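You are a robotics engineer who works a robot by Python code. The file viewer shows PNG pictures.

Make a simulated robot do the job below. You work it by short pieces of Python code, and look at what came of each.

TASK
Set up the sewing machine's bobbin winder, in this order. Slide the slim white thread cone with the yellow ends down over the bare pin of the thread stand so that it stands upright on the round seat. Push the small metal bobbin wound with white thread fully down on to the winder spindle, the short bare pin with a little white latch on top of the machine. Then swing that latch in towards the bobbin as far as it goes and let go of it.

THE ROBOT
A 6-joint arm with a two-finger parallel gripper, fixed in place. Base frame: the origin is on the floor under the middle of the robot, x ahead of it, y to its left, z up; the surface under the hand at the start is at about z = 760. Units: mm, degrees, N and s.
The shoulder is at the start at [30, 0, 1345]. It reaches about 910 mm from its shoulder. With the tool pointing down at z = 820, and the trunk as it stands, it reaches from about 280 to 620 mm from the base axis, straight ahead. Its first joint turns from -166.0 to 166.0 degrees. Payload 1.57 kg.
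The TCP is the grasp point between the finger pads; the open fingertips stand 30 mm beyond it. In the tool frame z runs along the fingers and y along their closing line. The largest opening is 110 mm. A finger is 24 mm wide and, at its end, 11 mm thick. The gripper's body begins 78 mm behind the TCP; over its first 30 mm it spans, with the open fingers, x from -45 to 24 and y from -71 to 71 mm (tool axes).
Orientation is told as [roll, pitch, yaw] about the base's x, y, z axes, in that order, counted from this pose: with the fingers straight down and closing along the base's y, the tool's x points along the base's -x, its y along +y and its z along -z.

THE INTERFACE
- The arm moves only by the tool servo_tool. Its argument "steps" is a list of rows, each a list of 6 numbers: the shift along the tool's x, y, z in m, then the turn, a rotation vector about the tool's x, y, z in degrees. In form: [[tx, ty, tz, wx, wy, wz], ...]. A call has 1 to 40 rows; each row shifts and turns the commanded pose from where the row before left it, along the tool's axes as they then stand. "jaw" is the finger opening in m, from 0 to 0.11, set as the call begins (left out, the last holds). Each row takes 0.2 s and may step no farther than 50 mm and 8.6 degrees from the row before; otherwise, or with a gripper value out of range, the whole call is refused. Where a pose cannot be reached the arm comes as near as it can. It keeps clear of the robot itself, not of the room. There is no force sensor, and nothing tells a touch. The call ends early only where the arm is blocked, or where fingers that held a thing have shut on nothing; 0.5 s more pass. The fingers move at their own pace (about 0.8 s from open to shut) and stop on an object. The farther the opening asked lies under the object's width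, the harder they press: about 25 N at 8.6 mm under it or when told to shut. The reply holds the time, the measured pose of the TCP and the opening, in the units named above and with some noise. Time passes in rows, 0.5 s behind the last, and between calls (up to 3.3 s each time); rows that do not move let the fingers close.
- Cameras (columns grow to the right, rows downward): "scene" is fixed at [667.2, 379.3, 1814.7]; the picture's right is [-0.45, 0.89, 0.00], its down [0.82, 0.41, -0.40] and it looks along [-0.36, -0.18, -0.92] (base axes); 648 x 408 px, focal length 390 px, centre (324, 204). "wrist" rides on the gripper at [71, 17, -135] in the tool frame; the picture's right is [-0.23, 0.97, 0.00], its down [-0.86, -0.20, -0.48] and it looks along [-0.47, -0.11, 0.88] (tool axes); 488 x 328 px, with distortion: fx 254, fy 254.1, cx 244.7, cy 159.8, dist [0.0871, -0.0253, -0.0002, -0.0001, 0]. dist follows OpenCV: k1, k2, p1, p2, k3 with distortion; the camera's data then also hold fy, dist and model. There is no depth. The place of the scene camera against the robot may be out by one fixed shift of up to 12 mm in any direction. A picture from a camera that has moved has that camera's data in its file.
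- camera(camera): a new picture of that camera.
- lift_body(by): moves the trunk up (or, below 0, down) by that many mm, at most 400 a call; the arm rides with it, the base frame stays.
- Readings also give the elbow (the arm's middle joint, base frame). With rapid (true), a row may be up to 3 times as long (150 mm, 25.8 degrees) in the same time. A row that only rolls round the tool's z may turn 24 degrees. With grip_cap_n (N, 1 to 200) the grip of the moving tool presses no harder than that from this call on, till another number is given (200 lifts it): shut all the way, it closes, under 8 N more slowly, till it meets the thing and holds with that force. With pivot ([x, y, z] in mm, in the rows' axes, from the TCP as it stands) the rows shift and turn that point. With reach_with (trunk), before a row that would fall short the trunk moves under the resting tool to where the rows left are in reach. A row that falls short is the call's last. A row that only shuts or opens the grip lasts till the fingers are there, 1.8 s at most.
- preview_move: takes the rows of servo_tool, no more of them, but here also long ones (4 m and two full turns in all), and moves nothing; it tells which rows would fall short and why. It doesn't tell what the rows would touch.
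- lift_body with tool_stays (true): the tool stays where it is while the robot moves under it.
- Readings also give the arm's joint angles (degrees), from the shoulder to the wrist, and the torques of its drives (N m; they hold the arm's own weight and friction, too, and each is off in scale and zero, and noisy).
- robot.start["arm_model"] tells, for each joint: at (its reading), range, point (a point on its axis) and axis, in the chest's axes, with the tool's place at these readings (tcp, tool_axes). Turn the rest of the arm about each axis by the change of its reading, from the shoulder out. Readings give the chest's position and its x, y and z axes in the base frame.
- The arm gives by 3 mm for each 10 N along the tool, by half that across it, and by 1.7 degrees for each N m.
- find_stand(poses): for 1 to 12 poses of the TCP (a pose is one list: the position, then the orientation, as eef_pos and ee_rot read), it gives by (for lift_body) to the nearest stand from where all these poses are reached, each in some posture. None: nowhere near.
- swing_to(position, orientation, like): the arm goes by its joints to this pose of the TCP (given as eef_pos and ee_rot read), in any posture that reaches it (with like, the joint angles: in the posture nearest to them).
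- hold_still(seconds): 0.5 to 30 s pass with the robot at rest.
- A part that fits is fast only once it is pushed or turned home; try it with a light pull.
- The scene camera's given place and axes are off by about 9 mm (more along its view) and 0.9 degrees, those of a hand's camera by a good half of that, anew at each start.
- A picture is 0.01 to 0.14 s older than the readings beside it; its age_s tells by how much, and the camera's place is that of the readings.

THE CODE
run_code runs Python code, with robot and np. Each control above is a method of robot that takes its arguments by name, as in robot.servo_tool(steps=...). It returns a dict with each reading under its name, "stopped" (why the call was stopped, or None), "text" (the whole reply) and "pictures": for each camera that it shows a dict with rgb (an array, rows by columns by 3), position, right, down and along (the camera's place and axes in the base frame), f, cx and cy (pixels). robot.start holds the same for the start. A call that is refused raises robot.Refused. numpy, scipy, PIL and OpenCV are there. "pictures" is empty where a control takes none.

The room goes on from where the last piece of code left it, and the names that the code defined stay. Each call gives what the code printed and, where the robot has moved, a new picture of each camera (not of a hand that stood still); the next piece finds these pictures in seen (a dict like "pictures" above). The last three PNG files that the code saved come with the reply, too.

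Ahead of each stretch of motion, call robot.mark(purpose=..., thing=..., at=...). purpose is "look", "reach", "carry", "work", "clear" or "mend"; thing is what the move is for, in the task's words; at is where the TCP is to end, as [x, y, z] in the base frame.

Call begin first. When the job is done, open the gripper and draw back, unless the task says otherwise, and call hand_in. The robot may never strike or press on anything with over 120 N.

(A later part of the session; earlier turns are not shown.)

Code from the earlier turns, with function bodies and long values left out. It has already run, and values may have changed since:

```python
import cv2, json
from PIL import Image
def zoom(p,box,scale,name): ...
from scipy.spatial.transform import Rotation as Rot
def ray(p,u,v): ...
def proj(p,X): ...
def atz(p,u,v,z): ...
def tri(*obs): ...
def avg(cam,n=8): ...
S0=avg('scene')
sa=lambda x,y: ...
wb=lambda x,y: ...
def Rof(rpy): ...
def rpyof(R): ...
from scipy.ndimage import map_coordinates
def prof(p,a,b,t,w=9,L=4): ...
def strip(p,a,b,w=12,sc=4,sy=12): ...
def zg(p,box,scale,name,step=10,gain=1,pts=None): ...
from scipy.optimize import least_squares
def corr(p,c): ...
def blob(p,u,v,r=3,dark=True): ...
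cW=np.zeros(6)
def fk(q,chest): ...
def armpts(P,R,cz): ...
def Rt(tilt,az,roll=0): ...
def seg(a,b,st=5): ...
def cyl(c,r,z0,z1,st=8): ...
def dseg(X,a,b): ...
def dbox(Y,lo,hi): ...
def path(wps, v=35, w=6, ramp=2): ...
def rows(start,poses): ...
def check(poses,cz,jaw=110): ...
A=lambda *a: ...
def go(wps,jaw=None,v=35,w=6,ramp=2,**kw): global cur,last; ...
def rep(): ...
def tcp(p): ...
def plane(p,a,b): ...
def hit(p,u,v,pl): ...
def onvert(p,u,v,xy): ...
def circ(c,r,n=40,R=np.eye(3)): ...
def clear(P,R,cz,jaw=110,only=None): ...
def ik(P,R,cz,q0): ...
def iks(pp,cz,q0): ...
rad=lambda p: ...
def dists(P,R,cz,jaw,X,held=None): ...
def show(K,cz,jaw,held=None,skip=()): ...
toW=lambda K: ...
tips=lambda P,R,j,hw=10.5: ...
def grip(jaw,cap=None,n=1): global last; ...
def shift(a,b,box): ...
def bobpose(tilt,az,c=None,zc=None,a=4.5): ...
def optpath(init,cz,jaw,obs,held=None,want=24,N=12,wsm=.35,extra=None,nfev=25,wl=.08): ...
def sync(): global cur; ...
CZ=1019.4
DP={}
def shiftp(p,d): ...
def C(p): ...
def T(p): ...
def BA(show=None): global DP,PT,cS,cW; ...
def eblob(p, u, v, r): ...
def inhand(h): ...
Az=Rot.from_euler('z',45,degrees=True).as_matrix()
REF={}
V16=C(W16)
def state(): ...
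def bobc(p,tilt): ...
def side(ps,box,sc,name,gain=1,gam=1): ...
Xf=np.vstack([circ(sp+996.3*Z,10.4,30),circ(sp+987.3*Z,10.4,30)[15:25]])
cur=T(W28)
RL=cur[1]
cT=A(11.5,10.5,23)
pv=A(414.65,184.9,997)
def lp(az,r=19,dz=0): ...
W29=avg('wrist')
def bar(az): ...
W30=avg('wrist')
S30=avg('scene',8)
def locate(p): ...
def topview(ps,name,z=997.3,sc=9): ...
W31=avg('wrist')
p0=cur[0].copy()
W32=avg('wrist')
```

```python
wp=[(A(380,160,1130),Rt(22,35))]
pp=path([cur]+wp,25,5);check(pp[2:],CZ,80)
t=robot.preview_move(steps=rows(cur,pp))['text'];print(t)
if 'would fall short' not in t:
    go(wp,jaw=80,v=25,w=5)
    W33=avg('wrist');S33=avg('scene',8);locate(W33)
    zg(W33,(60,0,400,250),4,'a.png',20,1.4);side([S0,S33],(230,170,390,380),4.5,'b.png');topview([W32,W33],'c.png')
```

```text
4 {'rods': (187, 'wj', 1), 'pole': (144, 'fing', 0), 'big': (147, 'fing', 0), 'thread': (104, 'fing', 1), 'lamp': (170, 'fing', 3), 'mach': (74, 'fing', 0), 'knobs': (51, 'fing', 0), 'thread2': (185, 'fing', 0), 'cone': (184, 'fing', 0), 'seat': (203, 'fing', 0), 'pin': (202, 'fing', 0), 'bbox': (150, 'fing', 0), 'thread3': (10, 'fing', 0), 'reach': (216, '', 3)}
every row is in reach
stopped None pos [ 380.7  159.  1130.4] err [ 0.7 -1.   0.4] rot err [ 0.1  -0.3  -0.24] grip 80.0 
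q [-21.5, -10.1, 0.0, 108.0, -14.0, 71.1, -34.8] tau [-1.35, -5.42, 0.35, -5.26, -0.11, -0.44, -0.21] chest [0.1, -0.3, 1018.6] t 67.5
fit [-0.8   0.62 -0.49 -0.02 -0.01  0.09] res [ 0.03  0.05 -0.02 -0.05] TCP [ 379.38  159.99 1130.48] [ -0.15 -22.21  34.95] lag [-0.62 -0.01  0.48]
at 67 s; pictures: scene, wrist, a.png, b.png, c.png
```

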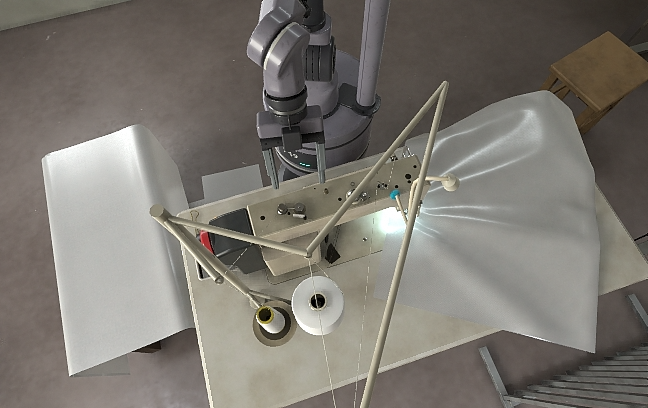

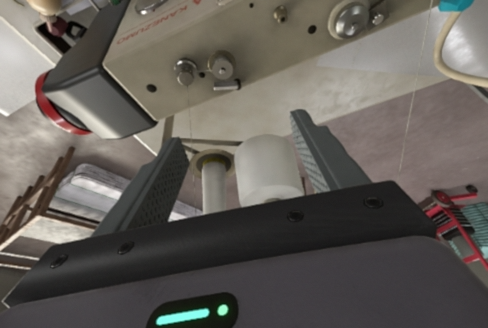

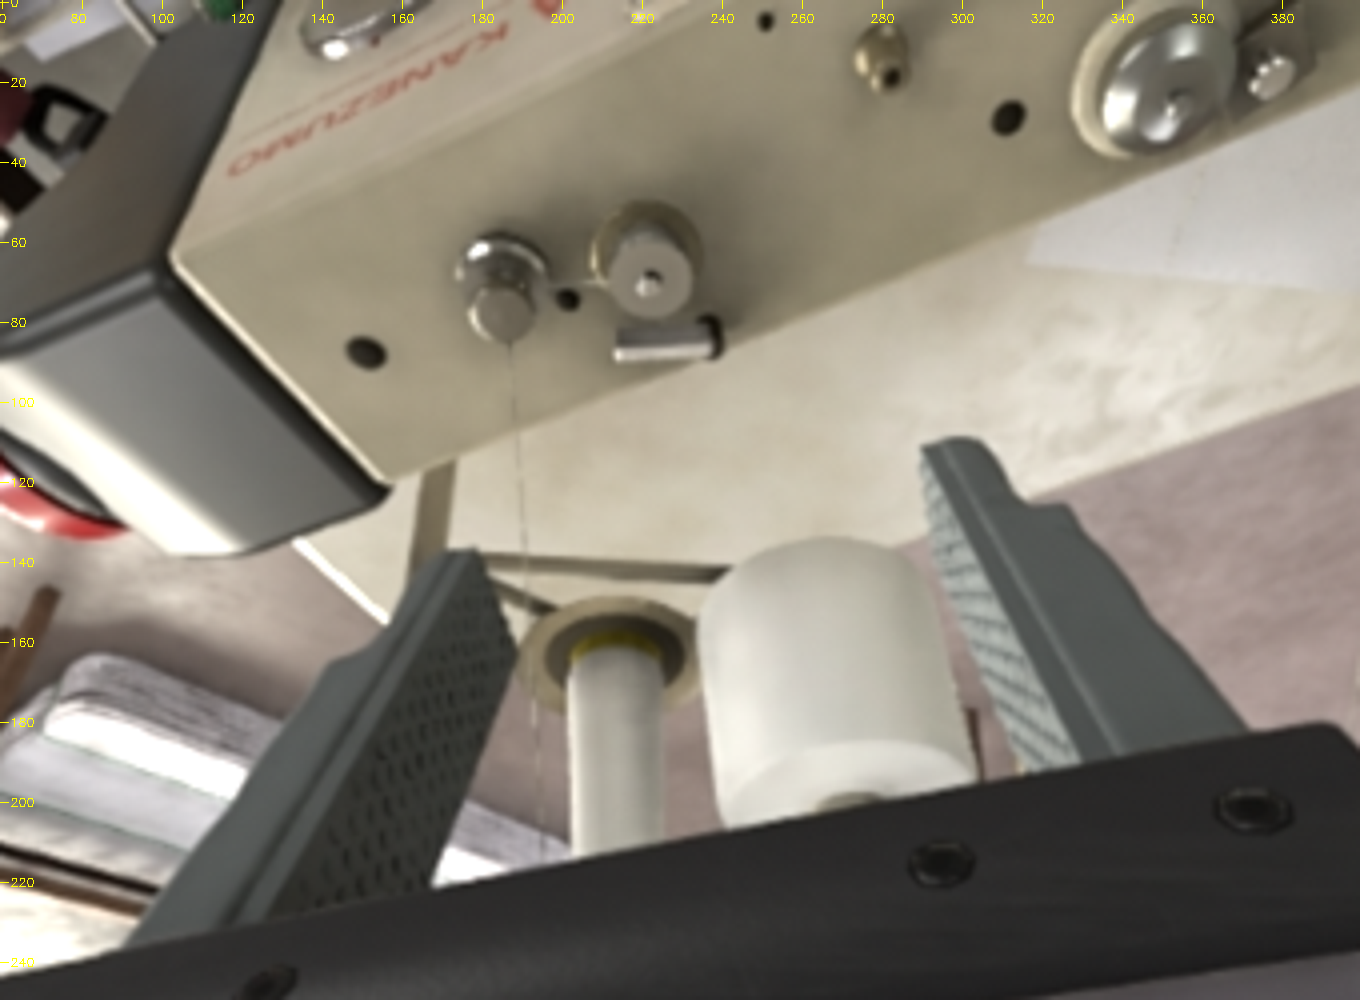

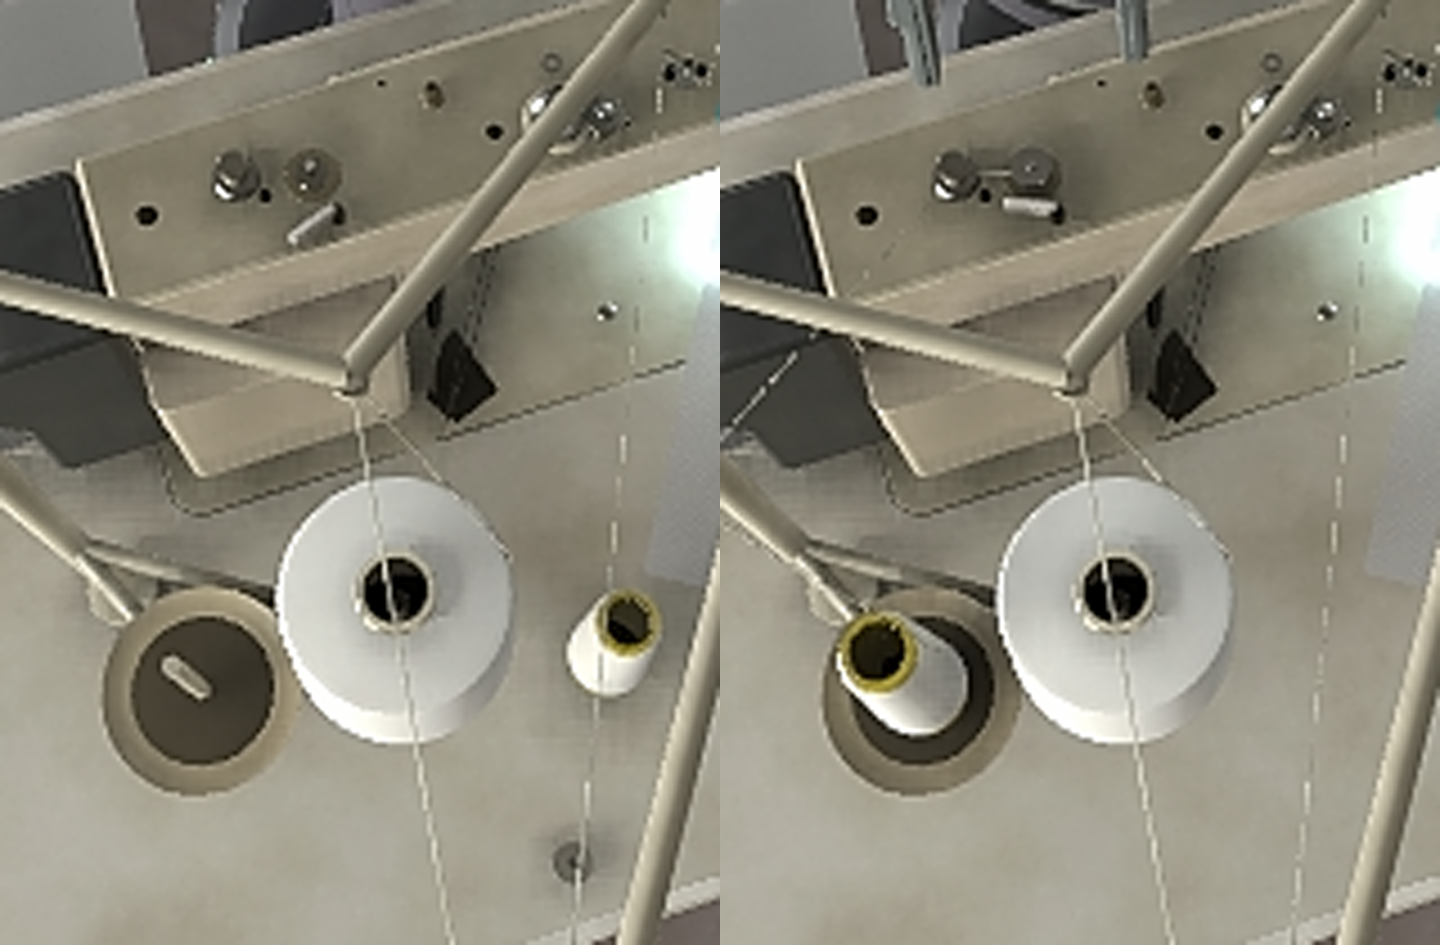

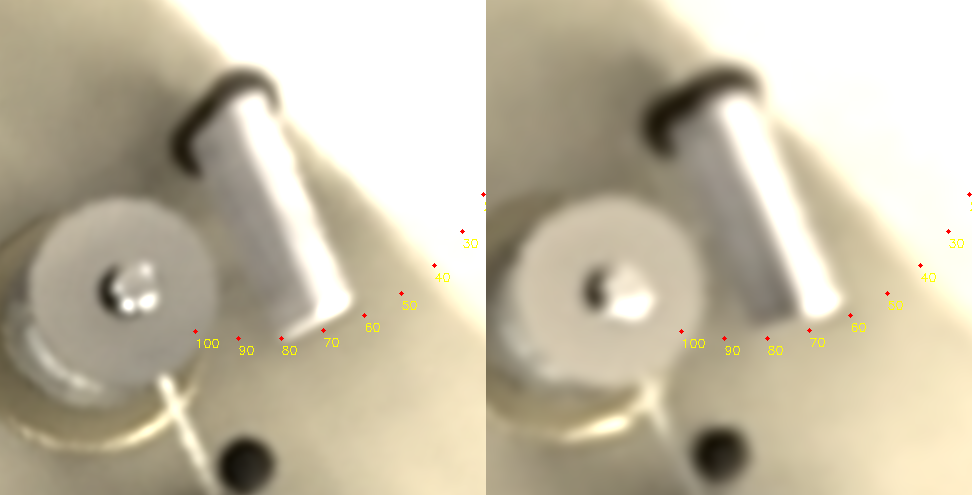

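Request:
hand_in()

```text
Handed in.
```

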